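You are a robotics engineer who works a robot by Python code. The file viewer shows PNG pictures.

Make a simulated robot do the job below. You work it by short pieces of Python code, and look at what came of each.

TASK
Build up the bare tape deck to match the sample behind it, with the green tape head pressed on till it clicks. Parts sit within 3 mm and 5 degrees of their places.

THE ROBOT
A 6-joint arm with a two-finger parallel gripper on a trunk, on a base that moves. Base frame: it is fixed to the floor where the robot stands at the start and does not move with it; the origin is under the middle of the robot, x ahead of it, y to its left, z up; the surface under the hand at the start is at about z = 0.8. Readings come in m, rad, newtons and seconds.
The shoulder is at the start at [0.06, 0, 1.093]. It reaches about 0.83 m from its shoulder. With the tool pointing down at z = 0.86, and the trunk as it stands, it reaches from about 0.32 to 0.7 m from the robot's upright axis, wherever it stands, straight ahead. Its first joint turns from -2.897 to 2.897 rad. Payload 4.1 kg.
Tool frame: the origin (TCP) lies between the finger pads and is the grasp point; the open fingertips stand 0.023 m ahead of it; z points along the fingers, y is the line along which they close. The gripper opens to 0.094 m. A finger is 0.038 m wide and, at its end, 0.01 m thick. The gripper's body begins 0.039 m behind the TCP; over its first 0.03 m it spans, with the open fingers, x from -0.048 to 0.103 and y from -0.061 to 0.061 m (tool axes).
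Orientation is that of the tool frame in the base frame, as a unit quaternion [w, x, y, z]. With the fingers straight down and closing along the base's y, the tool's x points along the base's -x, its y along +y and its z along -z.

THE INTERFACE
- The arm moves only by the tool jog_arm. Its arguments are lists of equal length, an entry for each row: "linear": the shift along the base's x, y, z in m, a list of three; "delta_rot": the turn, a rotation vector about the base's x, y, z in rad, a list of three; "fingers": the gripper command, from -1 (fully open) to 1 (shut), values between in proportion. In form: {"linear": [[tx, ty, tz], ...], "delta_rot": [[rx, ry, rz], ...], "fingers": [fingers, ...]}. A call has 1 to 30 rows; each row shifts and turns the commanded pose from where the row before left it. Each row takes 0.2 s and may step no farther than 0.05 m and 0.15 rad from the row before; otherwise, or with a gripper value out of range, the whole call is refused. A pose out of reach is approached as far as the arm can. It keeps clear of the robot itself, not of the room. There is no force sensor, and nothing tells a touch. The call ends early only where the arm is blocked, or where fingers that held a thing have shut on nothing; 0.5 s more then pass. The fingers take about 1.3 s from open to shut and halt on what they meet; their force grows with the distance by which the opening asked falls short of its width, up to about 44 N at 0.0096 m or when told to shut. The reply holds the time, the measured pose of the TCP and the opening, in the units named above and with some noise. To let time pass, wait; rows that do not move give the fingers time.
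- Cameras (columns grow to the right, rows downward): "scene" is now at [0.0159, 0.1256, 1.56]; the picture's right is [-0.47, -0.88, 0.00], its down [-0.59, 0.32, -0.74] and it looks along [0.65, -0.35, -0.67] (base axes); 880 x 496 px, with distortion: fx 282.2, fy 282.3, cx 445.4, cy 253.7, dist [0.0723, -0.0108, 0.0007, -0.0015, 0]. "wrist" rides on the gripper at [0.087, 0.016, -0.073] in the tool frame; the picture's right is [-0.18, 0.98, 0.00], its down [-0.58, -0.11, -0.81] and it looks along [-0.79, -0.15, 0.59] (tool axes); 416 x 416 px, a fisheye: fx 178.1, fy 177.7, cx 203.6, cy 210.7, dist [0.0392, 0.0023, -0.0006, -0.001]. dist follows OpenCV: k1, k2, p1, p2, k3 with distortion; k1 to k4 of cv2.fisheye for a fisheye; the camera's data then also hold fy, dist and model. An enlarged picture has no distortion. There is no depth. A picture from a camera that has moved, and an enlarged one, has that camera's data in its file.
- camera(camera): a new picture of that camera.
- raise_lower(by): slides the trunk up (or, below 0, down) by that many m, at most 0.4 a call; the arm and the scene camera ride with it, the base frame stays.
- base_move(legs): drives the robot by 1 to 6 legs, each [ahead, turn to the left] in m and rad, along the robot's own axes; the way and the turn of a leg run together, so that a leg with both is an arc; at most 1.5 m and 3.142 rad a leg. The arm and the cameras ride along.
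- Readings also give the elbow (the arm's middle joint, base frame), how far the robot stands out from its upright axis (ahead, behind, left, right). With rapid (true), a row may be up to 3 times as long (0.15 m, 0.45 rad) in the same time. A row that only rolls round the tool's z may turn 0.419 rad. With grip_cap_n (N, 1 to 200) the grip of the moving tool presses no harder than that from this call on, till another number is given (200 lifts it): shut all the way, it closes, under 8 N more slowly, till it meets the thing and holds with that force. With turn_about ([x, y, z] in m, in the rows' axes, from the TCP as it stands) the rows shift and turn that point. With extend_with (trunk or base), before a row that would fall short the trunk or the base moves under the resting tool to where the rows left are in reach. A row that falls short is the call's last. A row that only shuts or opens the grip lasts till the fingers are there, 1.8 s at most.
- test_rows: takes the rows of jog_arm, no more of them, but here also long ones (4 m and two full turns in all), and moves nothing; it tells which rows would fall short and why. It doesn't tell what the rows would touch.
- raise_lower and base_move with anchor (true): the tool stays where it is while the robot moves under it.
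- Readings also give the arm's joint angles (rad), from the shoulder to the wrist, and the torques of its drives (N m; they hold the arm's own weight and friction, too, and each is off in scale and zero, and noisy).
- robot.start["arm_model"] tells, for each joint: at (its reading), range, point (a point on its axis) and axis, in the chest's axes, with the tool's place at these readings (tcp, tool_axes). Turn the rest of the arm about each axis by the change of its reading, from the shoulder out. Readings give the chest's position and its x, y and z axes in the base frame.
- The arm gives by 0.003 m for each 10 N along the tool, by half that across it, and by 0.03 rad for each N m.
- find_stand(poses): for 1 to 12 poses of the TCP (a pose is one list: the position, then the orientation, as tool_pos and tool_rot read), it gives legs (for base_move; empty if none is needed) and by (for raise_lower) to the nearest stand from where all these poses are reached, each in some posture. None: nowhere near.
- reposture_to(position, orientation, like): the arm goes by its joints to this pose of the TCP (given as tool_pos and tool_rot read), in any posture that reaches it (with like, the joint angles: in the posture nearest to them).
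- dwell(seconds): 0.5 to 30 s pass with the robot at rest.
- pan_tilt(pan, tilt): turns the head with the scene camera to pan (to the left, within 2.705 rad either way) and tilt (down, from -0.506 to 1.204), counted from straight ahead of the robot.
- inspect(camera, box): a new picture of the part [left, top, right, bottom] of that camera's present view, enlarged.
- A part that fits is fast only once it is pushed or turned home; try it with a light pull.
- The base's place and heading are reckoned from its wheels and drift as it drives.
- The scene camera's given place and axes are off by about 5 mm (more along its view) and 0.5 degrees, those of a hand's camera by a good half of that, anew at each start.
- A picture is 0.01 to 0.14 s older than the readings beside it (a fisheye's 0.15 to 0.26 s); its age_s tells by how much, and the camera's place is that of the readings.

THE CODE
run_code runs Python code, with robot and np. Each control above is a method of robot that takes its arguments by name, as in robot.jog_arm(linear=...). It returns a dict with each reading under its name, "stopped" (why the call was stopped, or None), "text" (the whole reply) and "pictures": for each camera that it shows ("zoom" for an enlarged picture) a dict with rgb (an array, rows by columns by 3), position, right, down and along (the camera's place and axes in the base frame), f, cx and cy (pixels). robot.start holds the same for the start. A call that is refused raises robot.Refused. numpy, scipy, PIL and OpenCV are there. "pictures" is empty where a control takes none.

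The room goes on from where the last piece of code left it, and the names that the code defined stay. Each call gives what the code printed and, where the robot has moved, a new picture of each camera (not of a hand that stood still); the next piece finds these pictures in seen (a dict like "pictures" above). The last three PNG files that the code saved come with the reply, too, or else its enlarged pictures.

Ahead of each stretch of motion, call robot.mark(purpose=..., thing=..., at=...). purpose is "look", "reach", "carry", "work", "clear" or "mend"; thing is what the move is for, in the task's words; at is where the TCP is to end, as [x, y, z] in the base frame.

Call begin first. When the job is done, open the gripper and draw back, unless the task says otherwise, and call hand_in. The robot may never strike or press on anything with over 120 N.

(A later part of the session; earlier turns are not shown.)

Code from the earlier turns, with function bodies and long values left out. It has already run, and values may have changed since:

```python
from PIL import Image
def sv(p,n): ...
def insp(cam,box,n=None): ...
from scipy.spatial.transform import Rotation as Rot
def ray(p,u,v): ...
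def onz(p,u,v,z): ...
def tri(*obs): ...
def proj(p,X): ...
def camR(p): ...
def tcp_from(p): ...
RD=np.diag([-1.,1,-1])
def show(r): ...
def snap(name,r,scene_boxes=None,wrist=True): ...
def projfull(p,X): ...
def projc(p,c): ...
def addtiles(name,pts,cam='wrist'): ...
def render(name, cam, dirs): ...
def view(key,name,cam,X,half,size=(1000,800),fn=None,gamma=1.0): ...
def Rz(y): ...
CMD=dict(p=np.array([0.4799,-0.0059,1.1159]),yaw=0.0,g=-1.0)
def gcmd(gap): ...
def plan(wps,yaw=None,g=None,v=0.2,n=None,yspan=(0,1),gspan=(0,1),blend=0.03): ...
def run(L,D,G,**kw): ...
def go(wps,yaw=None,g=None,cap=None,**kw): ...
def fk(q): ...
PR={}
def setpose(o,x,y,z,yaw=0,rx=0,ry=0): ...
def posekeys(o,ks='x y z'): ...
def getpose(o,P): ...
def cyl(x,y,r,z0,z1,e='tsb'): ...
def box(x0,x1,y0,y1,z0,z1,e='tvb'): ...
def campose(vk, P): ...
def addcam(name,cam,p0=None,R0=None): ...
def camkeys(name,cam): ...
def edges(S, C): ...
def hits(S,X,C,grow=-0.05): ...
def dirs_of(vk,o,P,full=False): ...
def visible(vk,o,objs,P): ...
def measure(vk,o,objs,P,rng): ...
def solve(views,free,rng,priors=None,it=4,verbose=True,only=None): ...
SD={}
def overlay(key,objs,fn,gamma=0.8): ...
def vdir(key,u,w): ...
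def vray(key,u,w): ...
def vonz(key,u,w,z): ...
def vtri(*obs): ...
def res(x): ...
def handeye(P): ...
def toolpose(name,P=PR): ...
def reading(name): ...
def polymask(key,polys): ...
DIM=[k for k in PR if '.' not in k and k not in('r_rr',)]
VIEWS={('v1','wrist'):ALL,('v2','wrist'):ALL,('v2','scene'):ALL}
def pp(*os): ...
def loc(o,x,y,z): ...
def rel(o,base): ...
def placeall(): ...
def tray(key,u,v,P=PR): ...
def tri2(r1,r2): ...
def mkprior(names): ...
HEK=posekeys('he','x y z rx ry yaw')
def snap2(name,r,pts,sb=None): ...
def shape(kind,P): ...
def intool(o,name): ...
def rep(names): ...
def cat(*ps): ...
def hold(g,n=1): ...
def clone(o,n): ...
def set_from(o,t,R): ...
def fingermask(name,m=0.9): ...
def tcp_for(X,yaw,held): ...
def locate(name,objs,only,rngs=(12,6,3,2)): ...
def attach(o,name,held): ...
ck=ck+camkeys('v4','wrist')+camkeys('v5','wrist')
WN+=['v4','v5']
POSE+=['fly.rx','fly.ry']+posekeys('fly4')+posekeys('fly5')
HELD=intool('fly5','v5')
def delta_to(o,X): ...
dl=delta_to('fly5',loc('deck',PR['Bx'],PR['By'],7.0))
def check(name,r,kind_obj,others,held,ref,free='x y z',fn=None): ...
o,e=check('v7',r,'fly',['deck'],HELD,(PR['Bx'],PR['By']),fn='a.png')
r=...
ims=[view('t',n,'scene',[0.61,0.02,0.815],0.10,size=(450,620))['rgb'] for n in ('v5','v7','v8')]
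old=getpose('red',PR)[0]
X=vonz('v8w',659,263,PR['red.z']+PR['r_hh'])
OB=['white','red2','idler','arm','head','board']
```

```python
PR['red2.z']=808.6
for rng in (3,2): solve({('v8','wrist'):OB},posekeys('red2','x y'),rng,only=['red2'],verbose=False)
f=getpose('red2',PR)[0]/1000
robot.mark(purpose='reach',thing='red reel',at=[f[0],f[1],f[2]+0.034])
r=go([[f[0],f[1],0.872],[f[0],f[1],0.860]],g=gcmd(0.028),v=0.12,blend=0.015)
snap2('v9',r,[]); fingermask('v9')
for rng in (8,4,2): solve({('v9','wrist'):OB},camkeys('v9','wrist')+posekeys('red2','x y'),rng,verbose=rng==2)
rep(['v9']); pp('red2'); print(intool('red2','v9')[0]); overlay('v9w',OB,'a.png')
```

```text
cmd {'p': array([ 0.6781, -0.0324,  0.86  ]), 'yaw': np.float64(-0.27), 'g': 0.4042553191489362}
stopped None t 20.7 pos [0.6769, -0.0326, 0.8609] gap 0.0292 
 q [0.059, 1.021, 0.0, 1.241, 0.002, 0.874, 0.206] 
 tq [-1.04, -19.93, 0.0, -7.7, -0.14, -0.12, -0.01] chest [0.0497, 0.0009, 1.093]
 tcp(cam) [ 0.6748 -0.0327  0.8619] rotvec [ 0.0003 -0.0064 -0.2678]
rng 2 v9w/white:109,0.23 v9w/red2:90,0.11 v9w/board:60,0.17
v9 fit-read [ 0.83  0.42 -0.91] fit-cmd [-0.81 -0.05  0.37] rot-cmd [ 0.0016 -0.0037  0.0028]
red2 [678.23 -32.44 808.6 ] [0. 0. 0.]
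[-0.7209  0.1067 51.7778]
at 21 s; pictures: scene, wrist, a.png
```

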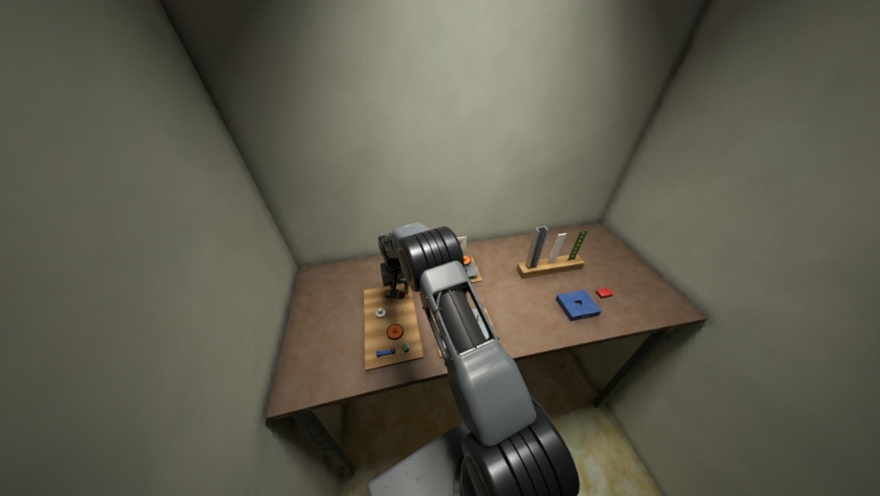

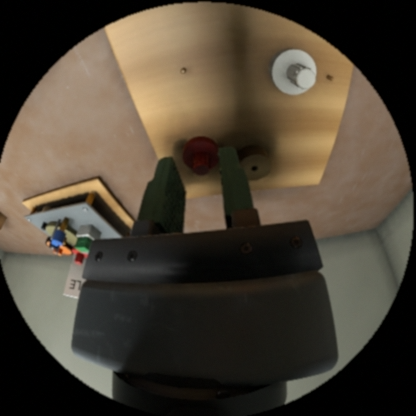

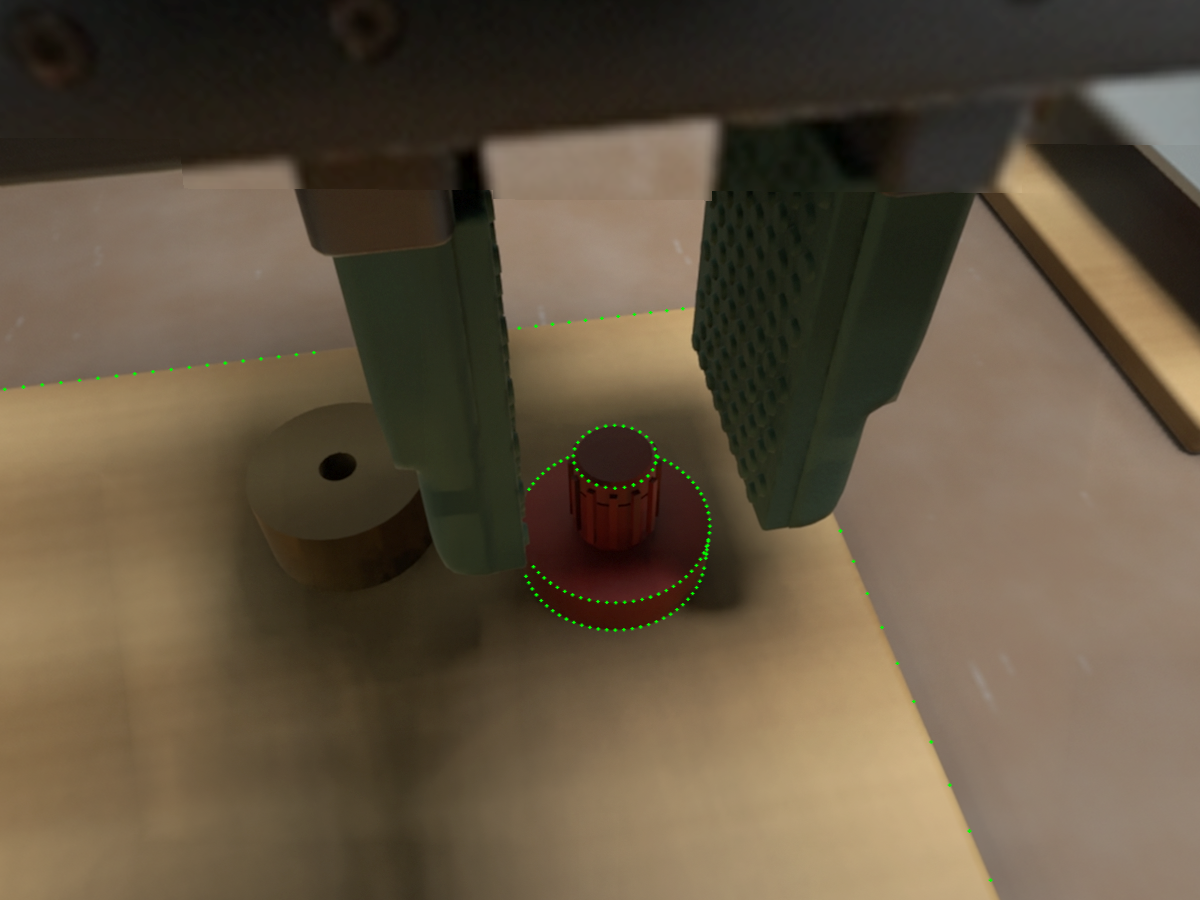

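```python
def grasp(o,name,at,gap,cap=28):
    a,_=intool(o,name); t,R=toolpose(name); dl=R@(a-np.array(at))/1000; print('move',dl)
    return run(*cat(plan([CMD['p']+dl],g=gcmd(gap),v=0.05),hold(1.0)),grip_cap_n=cap)
def after_grasp(o,name,r,others,free='x y',fn='a.png'):
    snap2(name,r,[]); fingermask(name); n=o+'_'+name; clone(o,n)
    locate(name,others+[n],others,(8,4,2))
    for rng in (6,3,2): solve({(name,'wrist'):others+[n]},camkeys(name,'wrist')+posekeys(n,free),rng,verbose=rng==2)
    rep([name]); pp(o,n); h=intool(n,name); print('held',h[0],Rot.from_matrix(RD@h[1]).as_rotvec())
    clone(n,'tmp')
    for rng in (3,2): solve({(name,'wrist'):others+['tmp']},posekeys('tmp',free+' z rx ry'),rng,only=['tmp'],verbose=rng==2)
    h2=intool('tmp',name); print('free',h2[0],Rot.from_matrix(RD@h2[1]).as_rotvec())
    overlay(name+'w',others+[n],fn,gamma=0.6); return h
r=grasp('red2','v9',[0,0,34.0],0.023)
HELD=after_grasp('red2','v10',r,['white','board'])
```

```text
move [ 0.0008 -0.0001 -0.0178]
cmd {'p': array([ 0.6789, -0.0324,  0.8422]), 'yaw': np.float64(-0.27), 'g': 1.0}
stopped None t 22.3 pos [0.6787, -0.032, 0.8419] gap 0.011 
 q [0.058, 1.063, 0.0, 1.222, 0.002, 0.852, 0.208] 
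 tq [-0.64, -20.48, -0.08, -6.99, -0.11, -0.03, -0.06] chest [0.0497, 0.001, 1.093]
 tcp(cam) [ 0.6775 -0.032   0.8426] rotvec [ 0.0031 -0.0056 -0.2666]
rng 2 v10w/white:98,0.32 v10w/board:55,0.17
rng 2 v10w/white:99,0.32 v10w/board:55,0.21 v10w/red2_v10:18,0.29
v10 fit-read [-0.15  0.21 -0.21] fit-cmd [-0.84  0.41 -0.11] rot-cmd [ 0.0011 -0.0039  0.0025]
red2 [678.23 -32.44 808.6 ] [0. 0. 0.]
red2_v10 [678.5  -31.85 808.6 ] [0. 0. 0.]
held [-0.2454  0.2197 33.5191] [-0.0017  0.0037  0.2675]
rng 2 v10w/tmp:18,0.03
free [-0.1799 -0.0476 33.8356] [-0.0008  0.0238  0.2674]
at 22 s; pictures: scene, wrist, a.png
```

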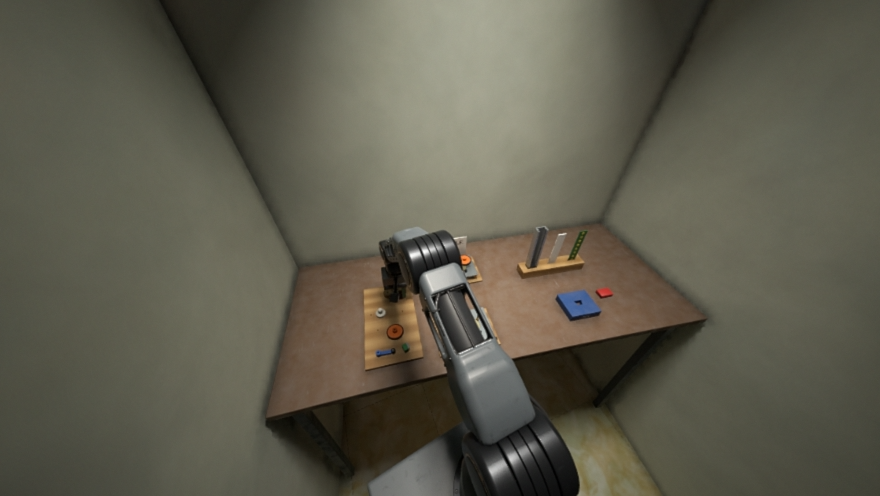

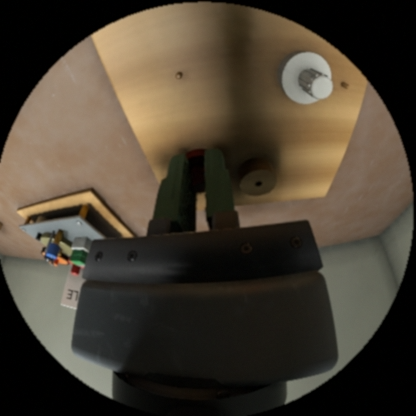

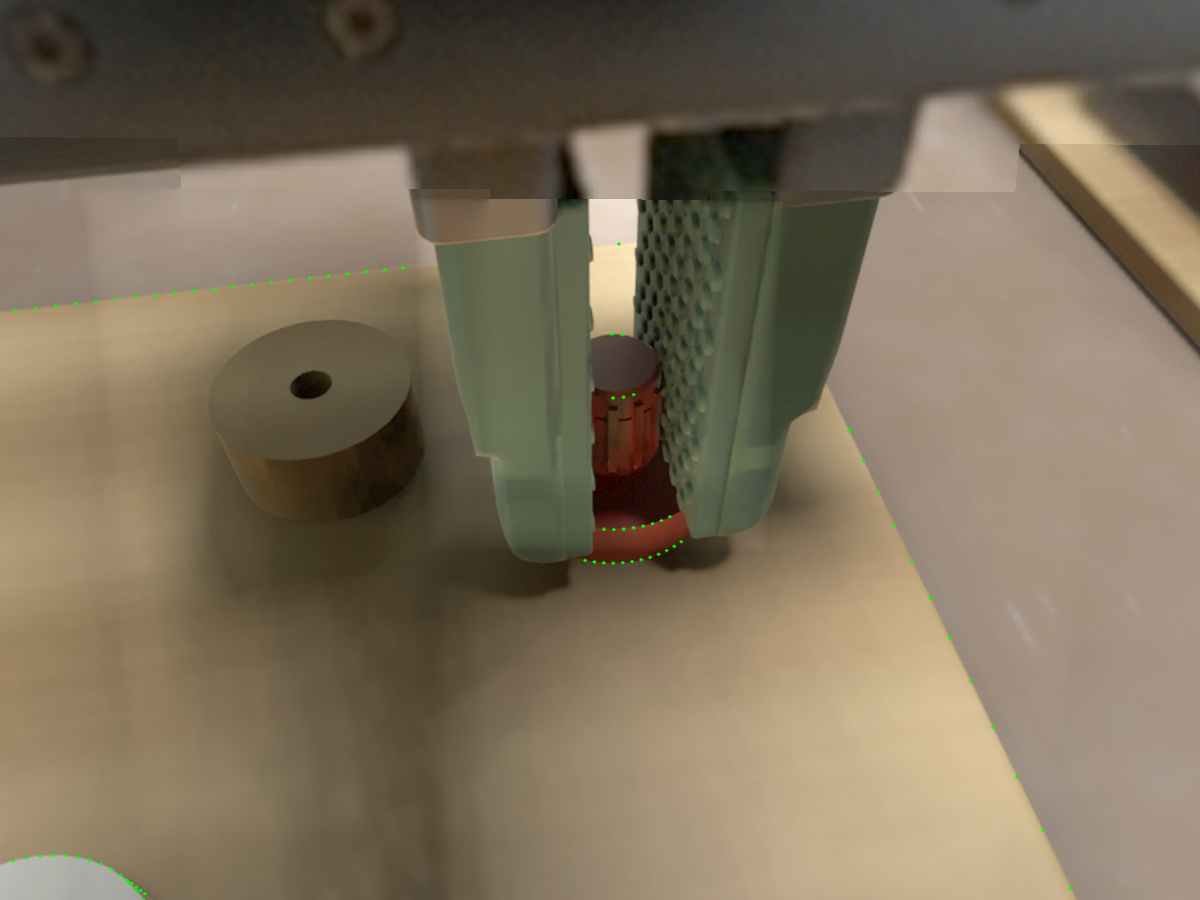

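```python
HELD=(np.array([-0.22,0.05,33.6]),HELD[1])
yw=-0.27
T=tcp_for(loc('deck',PR['Mx'],PR['My'],35),yw,HELD[0]); print(T)
robot.mark(purpose='carry',thing='red reel to the middle post',at=(T-[0,0,0.0225]).tolist())
p=CMD['p'].copy()
r=go([[p[0],p[1],0.912],[T[0],T[1],0.925],T],yaw=yw,v=0.18,blend=0.025)
DK=['deck','dfly']
o,e=check('v11',r,'red',DK,HELD,(PR['Mx'],PR['My']),free='x y',fn='a.png')
overlay('v11s',DK+[o],'b.png')
```

```text
[ 0.4892 -0.1664  0.8975]
cmd {'p': array([ 0.4892, -0.1664,  0.8975]), 'yaw': np.float64(-0.27), 'g': 1.0}
stopped None t 25.5 pos [0.4889, -0.1668, 0.8962] gap 0.0109 
 q [0.412, 0.571, 0.0, 1.988, -0.005, 0.585, -0.141] 
 tq [-1.06, -14.13, -0.14, -5.73, -0.15, -0.09, -0.06] chest [0.0497, 0.001, 1.093]
 tcp(cam) [ 0.4889 -0.1667  0.8979] rotvec [-0.001   0.0013 -0.2683]
rng 2 v11w/deck:508,0.30 v11w/dfly:123,0.33
v11 fit-read [0.55 0.45 1.12] fit-cmd [0.47 0.21 0.81] rot-cmd [-0.0027  0.0024  0.0019]
rigid [ 0.3483  0.2232 35.81  ] [-0.2652  0.3273 15.4127]
rng 2 v11w/red_v11:23,0.32
fit [ 0.3652  0.1649 35.81  ] [-0.2652  0.3273 15.4127] sd [0.0515 0.1447] intool [-0.2368 -0.0083 33.6002]
at 26 s; pictures: scene, wrist, a.png, b.png
```

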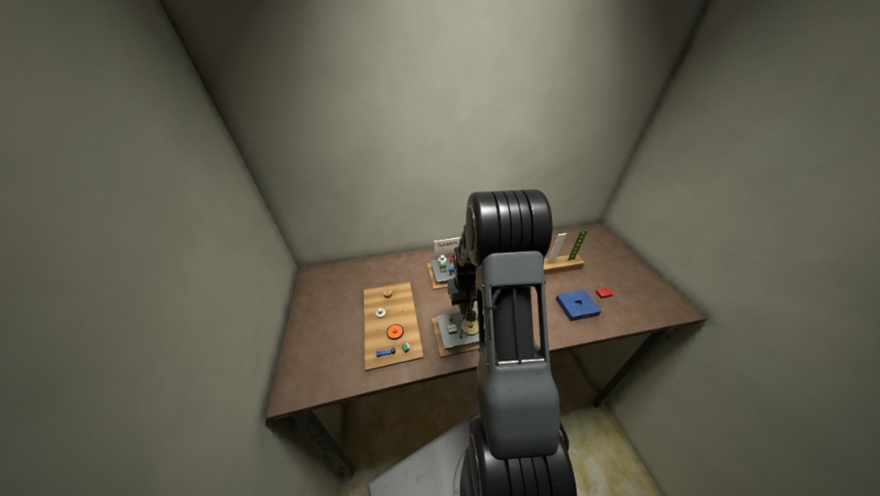

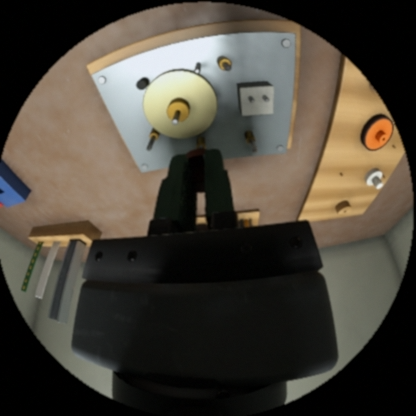

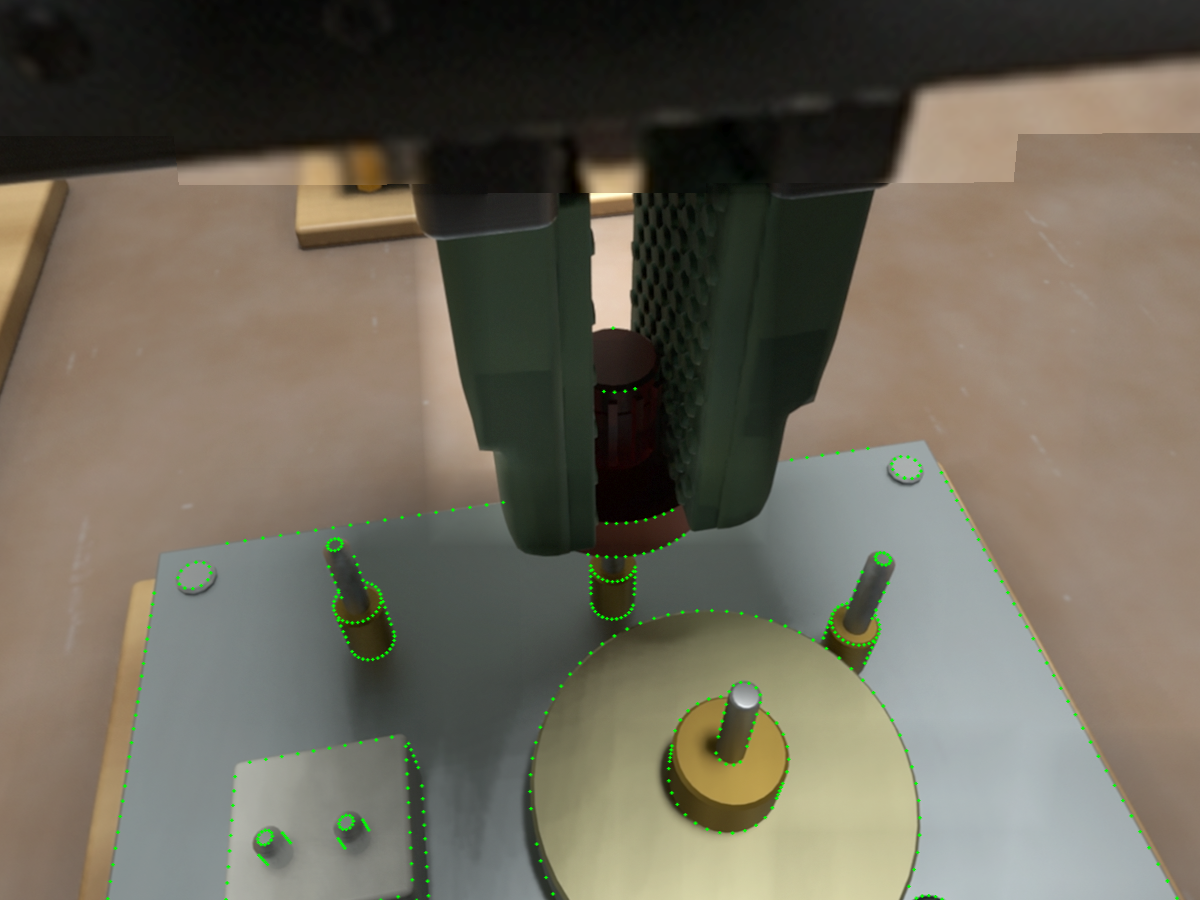

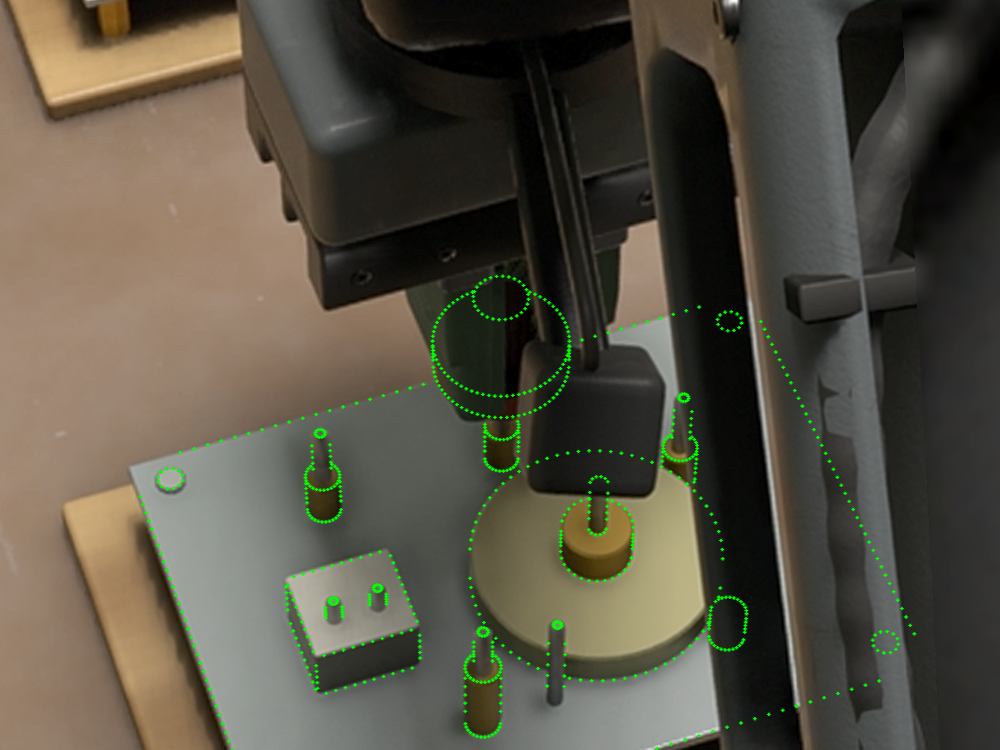

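```python
def addview(n,objs,extra=[]):
    global ck,POSE
    VIEWS[(n,'wrist')]=objs; ck=ck+camkeys(n,'wrist'); WN.append(n); POSE=POSE+[k for k in extra if k not in POSE]
def bundle(v=False):
    for rng in (2,2): solve(VIEWS,DIM+POSE+ck+HEK,rng,mkprior(WN),it=2,verbose=v)
addview('v11',DK+['red_v11'],posekeys('dfly')+posekeys('red_v11'))
addview('v6',['deck','fly6'],posekeys('fly6'))
addview('v8',['white','red2','idler','board'],posekeys('red2'))
addview('v9',['white','red2','board'])
bundle(); rep(WN); pp('deck','he','red2','white','idler')
print({k:round(float(PR[k]),2) for k in 'Lx Ly Mx My Rx Ry Ax Ay Bx By Hx Hy'.split()},rel('dfly','deck'))
HELD=(np.array([-0.23,0.02,33.6]),HELD[1]); print('free fit',intool('red_v11','v11')[0])
clone('red','tmp'); attach('tmp','v11',HELD); dl=delta_to('tmp',loc('deck',PR['Mx'],PR['My'],24.5)); print(dl)
assert np.abs(dl[:2]).max()<0.0012
r=go([CMD['p']+[dl[0],dl[1],-0.003],CMD['p']+dl],v=0.02,blend=0.002)
o,e=check('v12',r,'red',DK,HELD,(PR['Mx'],PR['My']),free='x y',fn='a.png')
```

```text
v1 fit-read [-0.94 -0.11  0.06] fit-cmd [-0.98  0.1   0.39] rot-cmd [ 0.0006 -0.0004 -0.001 ]
v2 fit-read [-0.54  0.61 -0.14] fit-cmd [0.07 1.25 0.76] rot-cmd [ 0.0021  0.003  -0.0011]
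v3 fit-read [-0.26 -0.36  0.55] fit-cmd [-0.79 -0.08  1.31] rot-cmd [ 0.0002  0.0025 -0.0027]
v4 fit-read [-0.27 -0.09 -0.28] fit-cmd [-0.97  0.18 -0.07] rot-cmd [ 0.0001  0.0029 -0.0029]
v5 fit-read [ 0.78 -0.52  0.1 ] fit-cmd [-0.52 -0.13  1.23] rot-cmd [-0.0015 -0.0006 -0.0043]
v11 fit-read [0.39 0.32 1.18] fit-cmd [0.31 0.08 0.87] rot-cmd [-0.0019  0.0019  0.0024]
v6 fit-read [-0.08 -0.01 -0.31] fit-cmd [-0.51 -0.18  1.16] rot-cmd [-0.0013  0.0002 -0.0036]
v8 fit-read [ 0.43 -0.17 -0.48] fit-cmd [-0.35 -0.09  0.17] rot-cmd [0.0048 0.0013 0.0011]
v9 fit-read [ 0.49  0.33 -0.69] fit-cmd [-1.15 -0.14  0.6 ] rot-cmd [ 0.0013 -0.0045  0.0029]
deck [ 462.56 -153.64  829.02] [-0.2694  0.      0.    ]
he [-3.6   0.85  1.31] [-0.0007 -0.0025 -0.    ]
red2 [678.08 -32.66 808.54] [0. 0. 0.]
white [639.    50.16 808.94] [0. 0. 0.]
idler [554.61  34.41 809.35] [0. 0. 0.]
{'Lx': 29.18, 'Ly': 37.15, 'Mx': 29.19, 'My': -5.27, 'Rx': 10.69, 'Ry': -41.25, 'Ax': -35.86, 'Ay': 21.95, 'Bx': -8.91, 'By': -13.99, 'Hx': -9.88, 'Hy': 41.92} (array([ -8.7001, -14.1557,   1.501 ]), array([ -0.1003,  -0.0562, -31.9832]))
free fit [-0.1514  0.0109 33.4605]
[-0.0004 -0.0001 -0.0112]
cmd {'p': array([ 0.4888, -0.1665,  0.8863]), 'yaw': np.float64(-0.27), 'g': 1.0}
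stopped None t 26.9 pos [0.4875, -0.1663, 0.8865] gap 0.0109 
 q [0.412, 0.597, 0.0, 1.986, -0.005, 0.559, -0.141] 
 tq [-1.11, -14.17, 0.15, -5.49, -0.12, -0.17, -0.05] chest [0.0497, 0.0009, 1.093]
 tcp(cam) [ 0.4868 -0.1659  0.8874] rotvec [-0.0009  0.002  -0.2671]
rng 2 v12w/deck:485,0.20 v12w/dfly:120,0.25
v12 fit-read [1.02 0.05 0.28] fit-cmd [0.24 0.27 0.95] rot-cmd [-0.0013  0.0022  0.0024]
rigid [-0.13    0.1868 24.5878] [-0.1861  0.3266 15.4262]
rng 2 v12w/red_v12:18,0.42
fit [-0.0939  0.1029 24.5878] [-0.1861  0.3266 15.4262] sd [0.0495 0.1755] intool [-0.2659 -0.0639 33.6001]
at 27 s; pictures: scene, wrist, a.png
```

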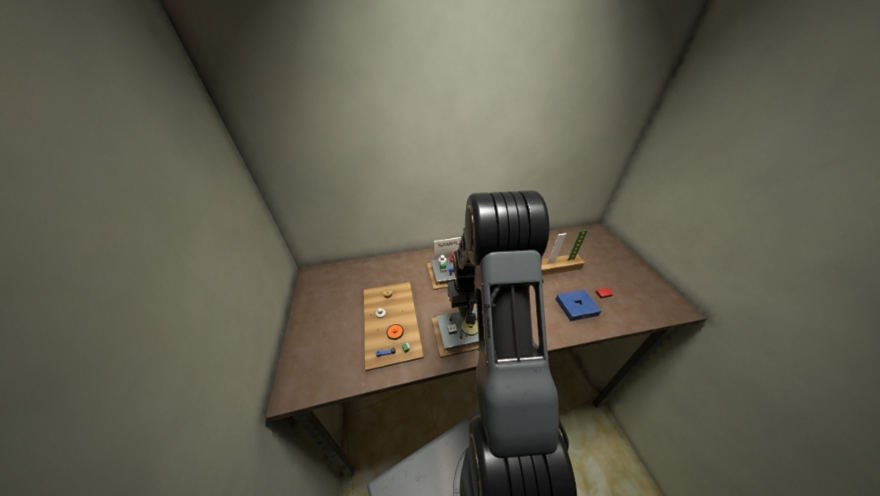

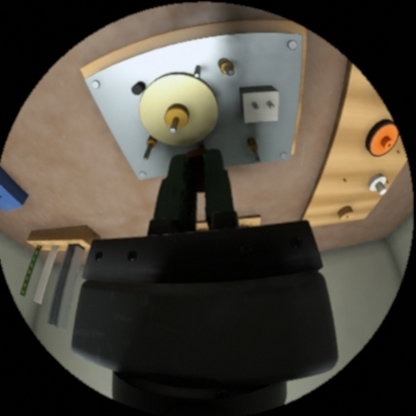

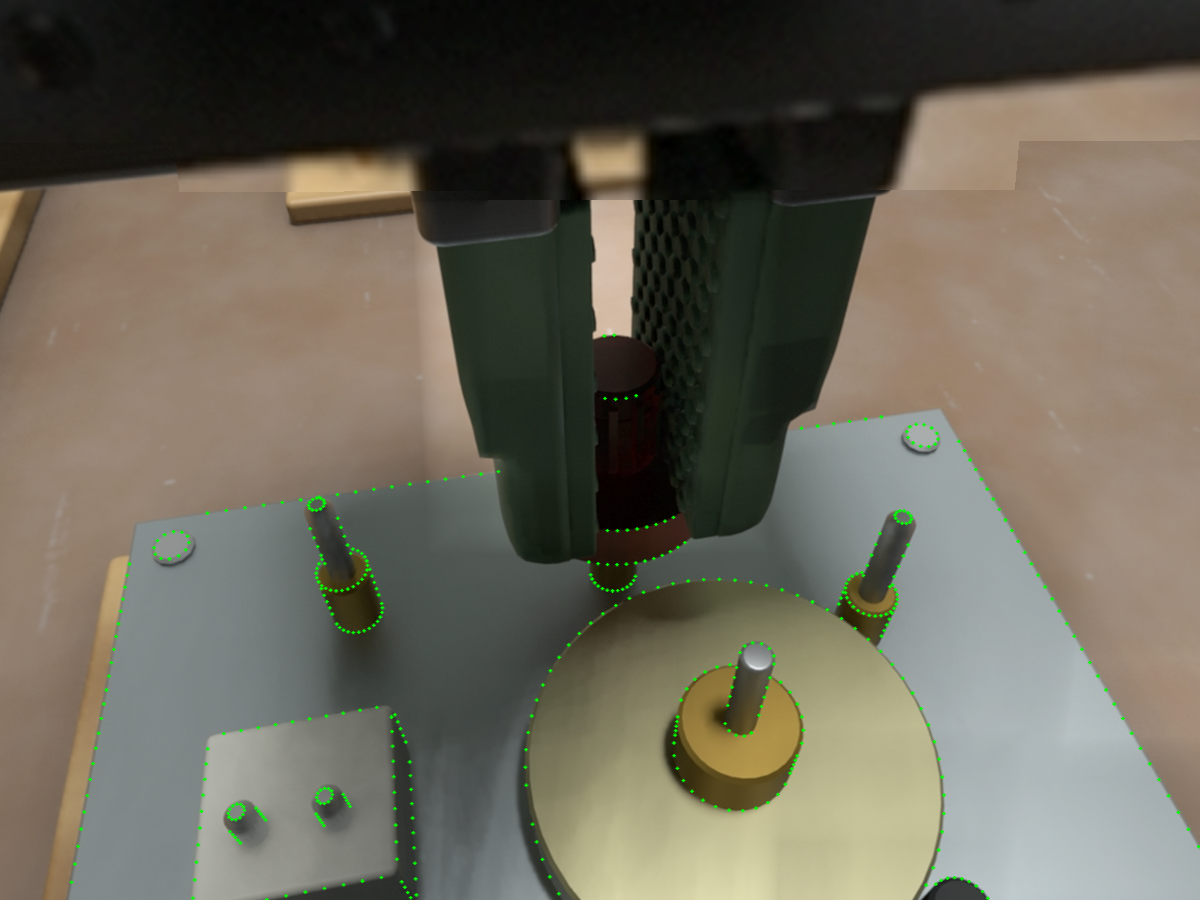

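```python
dl=delta_to('red_v12',loc('deck',PR['Mx'],PR['My'],11.8)); print(dl)
r=go([CMD['p']+dl],v=0.03)
o,e=check('v13',r,'red',DK,HELD,(PR['Mx'],PR['My']),free='x y',fn='a.png')
def leave_to(thing,nxt,relgap,f,zh,yaw,gap,zg=0.034):
    p=CMD['p'].copy()
    robot.mark(purpose='clear',thing=thing,at=[p[0],p[1],0.92])
    run(*hold(gcmd(relgap)))
    robot.mark(purpose='reach',thing=nxt,at=[f[0],f[1],f[2]+zg])
    return go([[p[0],p[1],0.932],[f[0],f[1],0.915],[f[0],f[1],zh]],yaw=yaw,yspan=(0.2,0.85),g=gcmd(gap),gspan=(0.35,0.8),blend=0.025)
if e[2]<13.6:
    clone(o,'dred')
    r=leave_to('red reel','white reel',0.021,getpose('white',PR)[0]/1000,0.864,-0.27,0.030)
    snap2('v14',r,[]); fingermask('v14'); OB=['white','idler','arm','head','board']
    locate('v14',OB,OB); rep(['v14']); print(intool('white','v14')[0]); overlay('v14w',OB,'b.png')
```

```text
[ 0.0001 -0.0001 -0.0128]
cmd {'p': array([ 0.4889, -0.1666,  0.8735]), 'yaw': np.float64(-0.27), 'g': 1.0}
stopped None t 28.0 pos [0.4877, -0.1664, 0.8737] gap 0.0109 
 q [0.412, 0.628, 0.0, 1.983, -0.005, 0.532, -0.14] 
 tq [-0.8, -13.83, 0.05, -5.4, -0.06, -0.11, -0.05] chest [0.0495, 0.001, 1.093]
 tcp(cam) [ 0.4884 -0.1667  0.8757] rotvec [-0.0028  0.0025 -0.2672]
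rng 2 v13w/deck:460,0.25 v13w/dfly:110,0.26
v13 fit-read [0.32 0.34 1.3 ] fit-cmd [-0.08  0.48  2.53] rot-cmd [-0.0017  0.0027  0.0023]
rigid [-0.4151  0.1741 13.3721] [-0.2154  0.356  15.4214]
rng 2 v13w/red_v13:12,0.18
fit [-0.3461  0.2587 13.3721] [-0.2154  0.356  15.4214] sd [0.0897 0.2506] intool [-0.2992  0.1045 33.5996]
cmd {'p': array([ 0.4889, -0.1666,  0.8735]), 'yaw': np.float64(-0.27), 'g': 0.553191489361702}
stopped None t 28.7 pos [0.4877, -0.1664, 0.8735] gap 0.0208 
 q [0.412, 0.628, 0.0, 1.983, -0.005, 0.531, -0.141] 
 tq [-1.13, -14.58, -0.21, -5.48, -0.12, -0.02, -0.05] chest [0.0497, 0.0009, 1.093]
 tcp(cam) [ 0.4883 -0.1667  0.8755] rotvec [-0.0028  0.0024 -0.2672]
cmd {'p': array([0.639 , 0.0502, 0.864 ]), 'yaw': np.float64(-0.27), 'g': 0.36170212765957455}
stopped None t 31.9 pos [0.6379, 0.0519, 0.8648] gap 0.0303 
 q [-0.096, 0.911, 0.0, 1.45, 0.003, 0.784, 0.361] 
 tq [-0.8, -19.01, 0.09, -7.12, -0.12, -0.13, -0.09] chest [0.0497, 0.001, 1.093]
 tcp(cam) [0.6377 0.0512 0.8656] rotvec [ 0.0021  0.0021 -0.269 ]
rng 2 v14w/white:105,0.08 v14w/idler:174,0.38 v14w/board:64,0.30
v14 fit-read [ 0.04 -0.36  1.02] fit-cmd [-0.93  0.94  1.98] rot-cmd [0.0011 0.0018 0.0009]
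[-1.2627 -0.6916 57.0297]
at 32 s; pictures: scene, wrist, a.png, b.png
```

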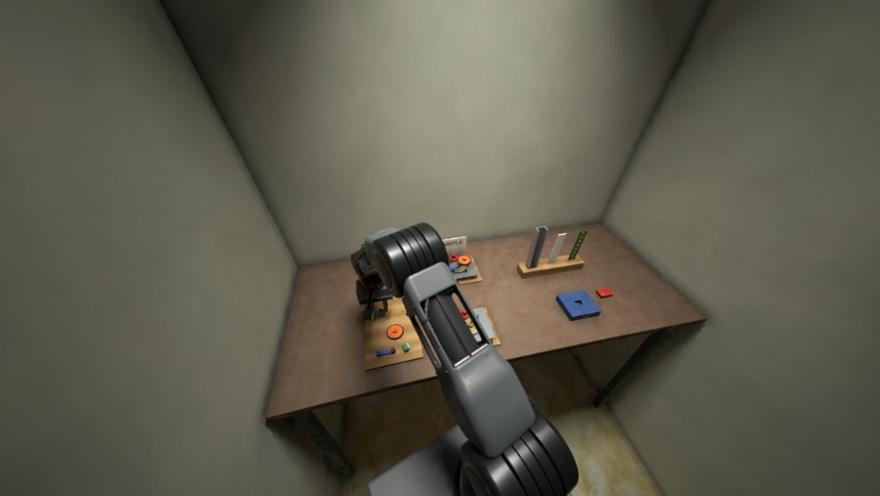

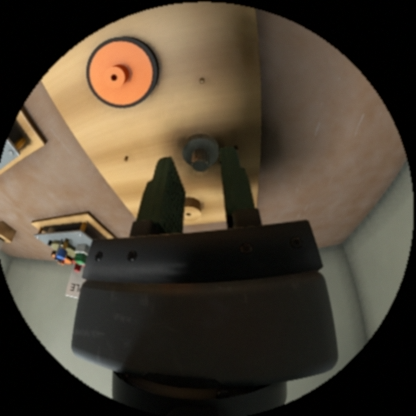

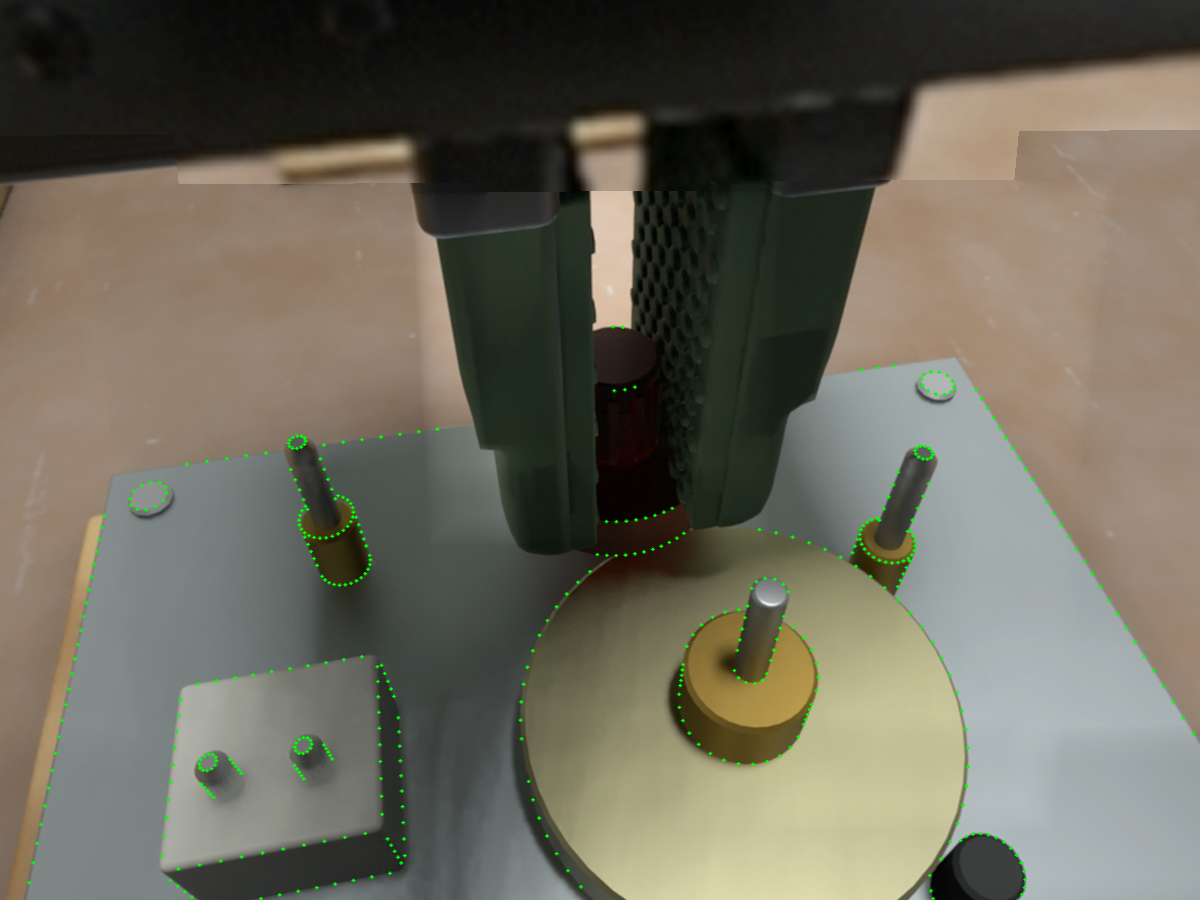

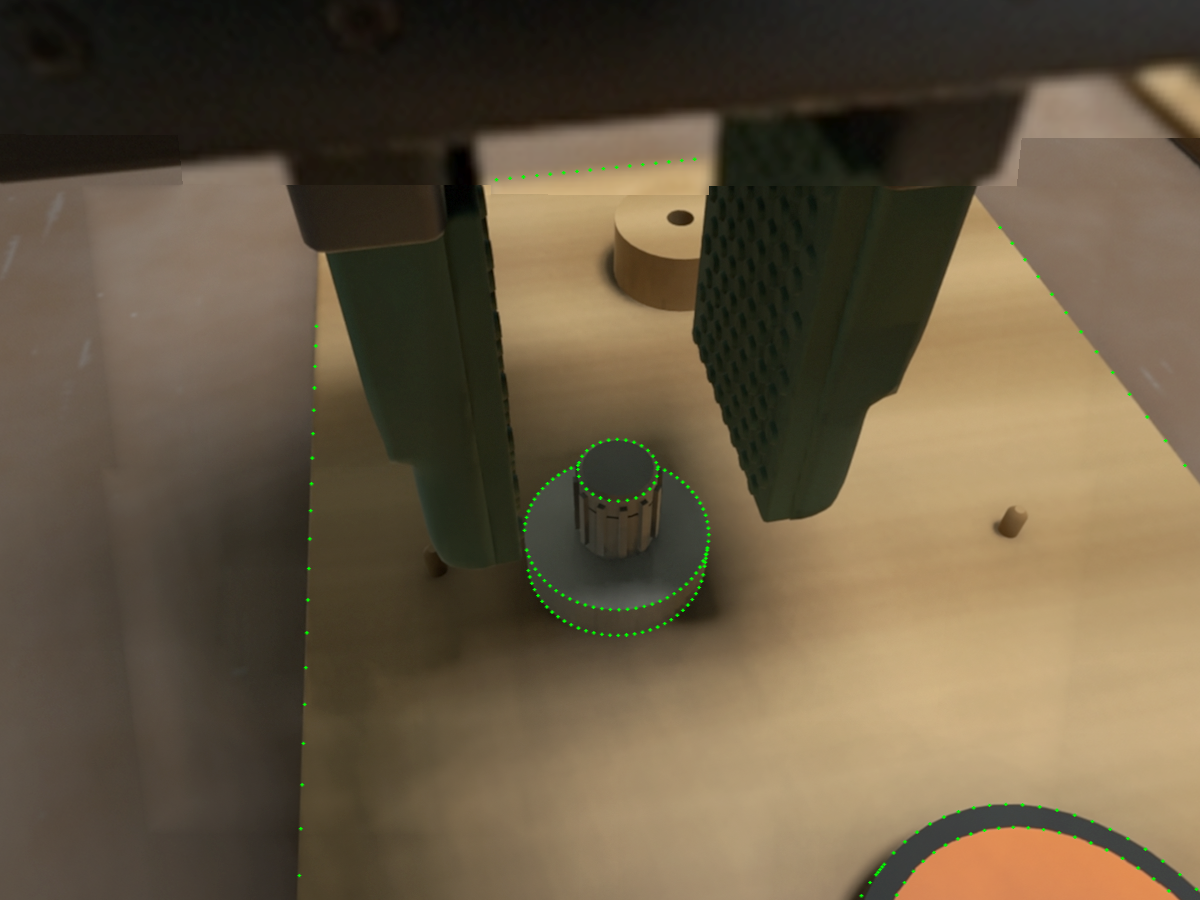

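```python
r=grasp('white','v14',[0,0,34.7],0.023)
HELD=after_grasp('white','v15',r,['idler','board'])
```

```text
move [ 0.001  -0.001  -0.0223]
cmd {'p': array([0.64  , 0.0492, 0.8417]), 'yaw': np.float64(-0.27), 'g': 1.0}
stopped None t 33.6 pos [0.6393, 0.0497, 0.8415] gap 0.0109 
 q [-0.093, 0.962, 0.0, 1.431, 0.003, 0.75, 0.358] 
 tq [-1.14, -19.2, 0.02, -7.02, -0.14, -0.05, -0.05] chest [0.0497, 0.001, 1.093]
 tcp(cam) [0.6386 0.0494 0.8436] rotvec [ 0.0016  0.002  -0.2692]
rng 2 v15w/idler:145,0.46 v15w/board:51,0.24
rng 2 v15w/idler:145,0.42 v15w/board:51,0.25 v15w/white_v15:21,0.29
v15 fit-read [-0.42 -0.2  -0.58] fit-cmd [-1.12  0.24  0.22] rot-cmd [ 0.0027  0.0029 -0.001 ]
white [639.    50.16 808.94] [0. 0. 0.]
white_v15 [638.92  49.45 808.94] [0. 0. 0.]
held [-0.1498 -0.0235 32.9385] [-0.0023 -0.0033  0.271 ]
rng 2 v15w/tmp:21,0.19
free [-0.3417 -0.4086 33.2986] [-0.0177  0.0035  0.2709]
at 34 s; pictures: scene, wrist, a.png
```

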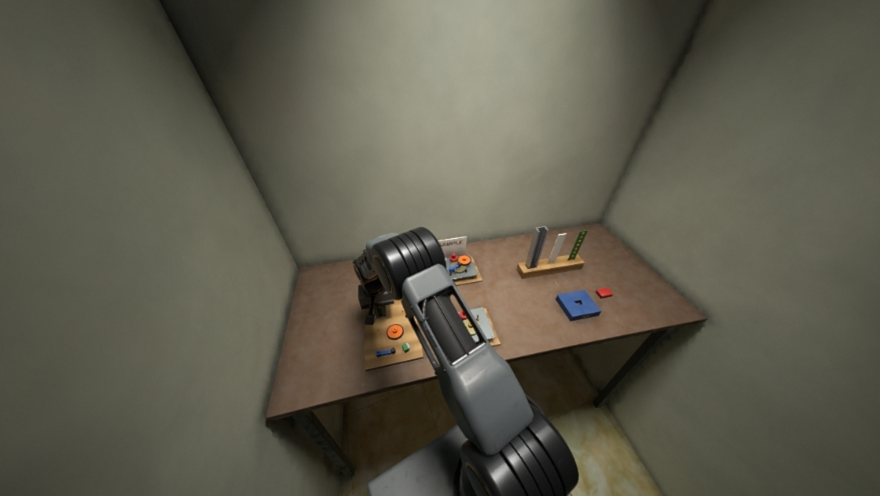

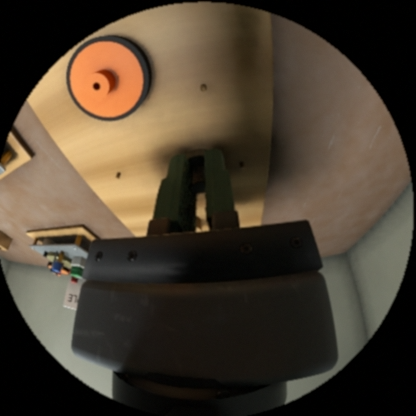

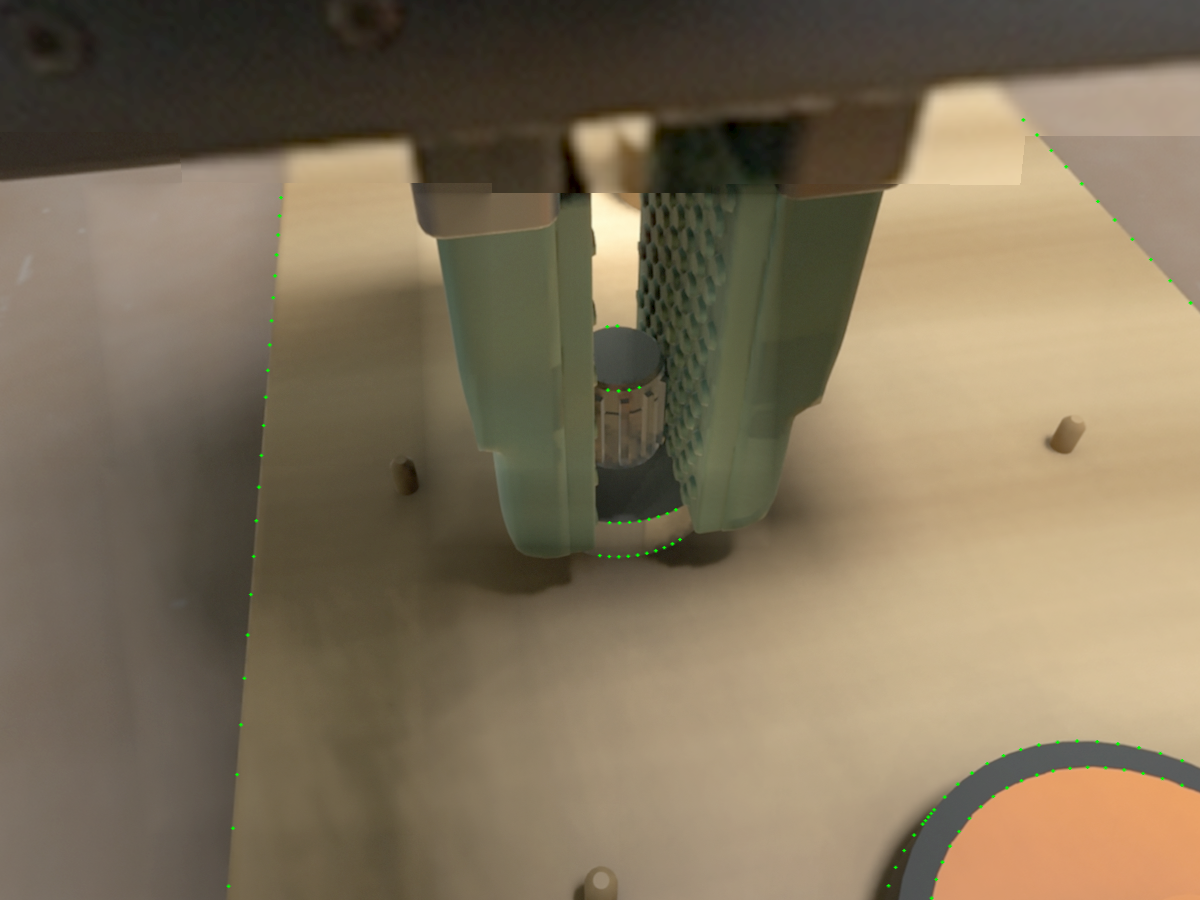

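```python
HELD=(np.array([-0.25,-0.02,33.07]),HELD[1])
T=tcp_for(loc('deck',PR['Lx'],PR['Ly'],35),yw,HELD[0]); print(T)
robot.mark(purpose='carry',thing='white reel to the left post',at=(T-[0,0,0.0225]).tolist())
p=CMD['p'].copy()
r=go([[p[0],p[1],0.912],[T[0],T[1],0.925],T],yaw=yw,v=0.18,blend=0.025)
DK=['deck','dfly']
o,e=check('v16',r,'white',DK,HELD,(PR['Lx'],PR['Ly']),free='x y')
for rng in (8,4,2): solve({('v16','wrist'):DK+['dred',o]},posekeys('dred'),rng,only=['dred'],verbose=rng==2)
print('red',rel('dred','deck')); DK.append('dred')
locate('v16',DK+[o],DK,(3,2)); attach(o,'v16',HELD); print(rel(o,'deck')[0]-[PR['Lx'],PR['Ly'],0])
overlay('v16w',DK+[o],'a.png')
```

```text
[ 0.5003 -0.1255  0.8971]
cmd {'p': array([ 0.5003, -0.1255,  0.8971]), 'yaw': np.float64(-0.27), 'g': 1.0}
stopped None t 36.6 pos [0.4989, -0.1256, 0.8984] gap 0.0108 
 q [0.312, 0.56, 0.0, 2.007, 0.002, 0.578, -0.045] 
 tq [-1.48, -14.77, -0.05, -5.68, -0.1, 0.0, 0.01] chest [0.0498, 0.0009, 1.093]
 tcp(cam) [ 0.499  -0.1256  0.8991] rotvec [ 0.0022  0.003  -0.2687]
rng 2 v16w/deck:467,0.23 v16w/dfly:112,0.35
v16 fit-read [0.14 0.46 1.8 ] fit-cmd [-0.98  0.39  3.13] rot-cmd [0.0023 0.0027 0.0019]
rigid [-1.1514  0.1671 38.1281] [-0.0231 -0.017  15.5973]
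rng 2 v16w/white_v16:23,0.43
fit [-1.1799  0.1047 38.1281] [-0.0231 -0.017  15.5973] sd [0.0594 0.1936] intool [-0.2214 -0.0825 33.07  ]
rng 2 v16w/dred:106,0.16
red (array([28.8181, -5.2865, 11.8324]), array([-0.2154,  0.356 , 15.4214]))
rng 2 v16w/deck:458,0.23 v16w/dfly:110,0.35 v16w/dred:106,0.14
[-1.1466  0.1705 38.1165]
at 37 s; pictures: scene, wrist, a.png
```

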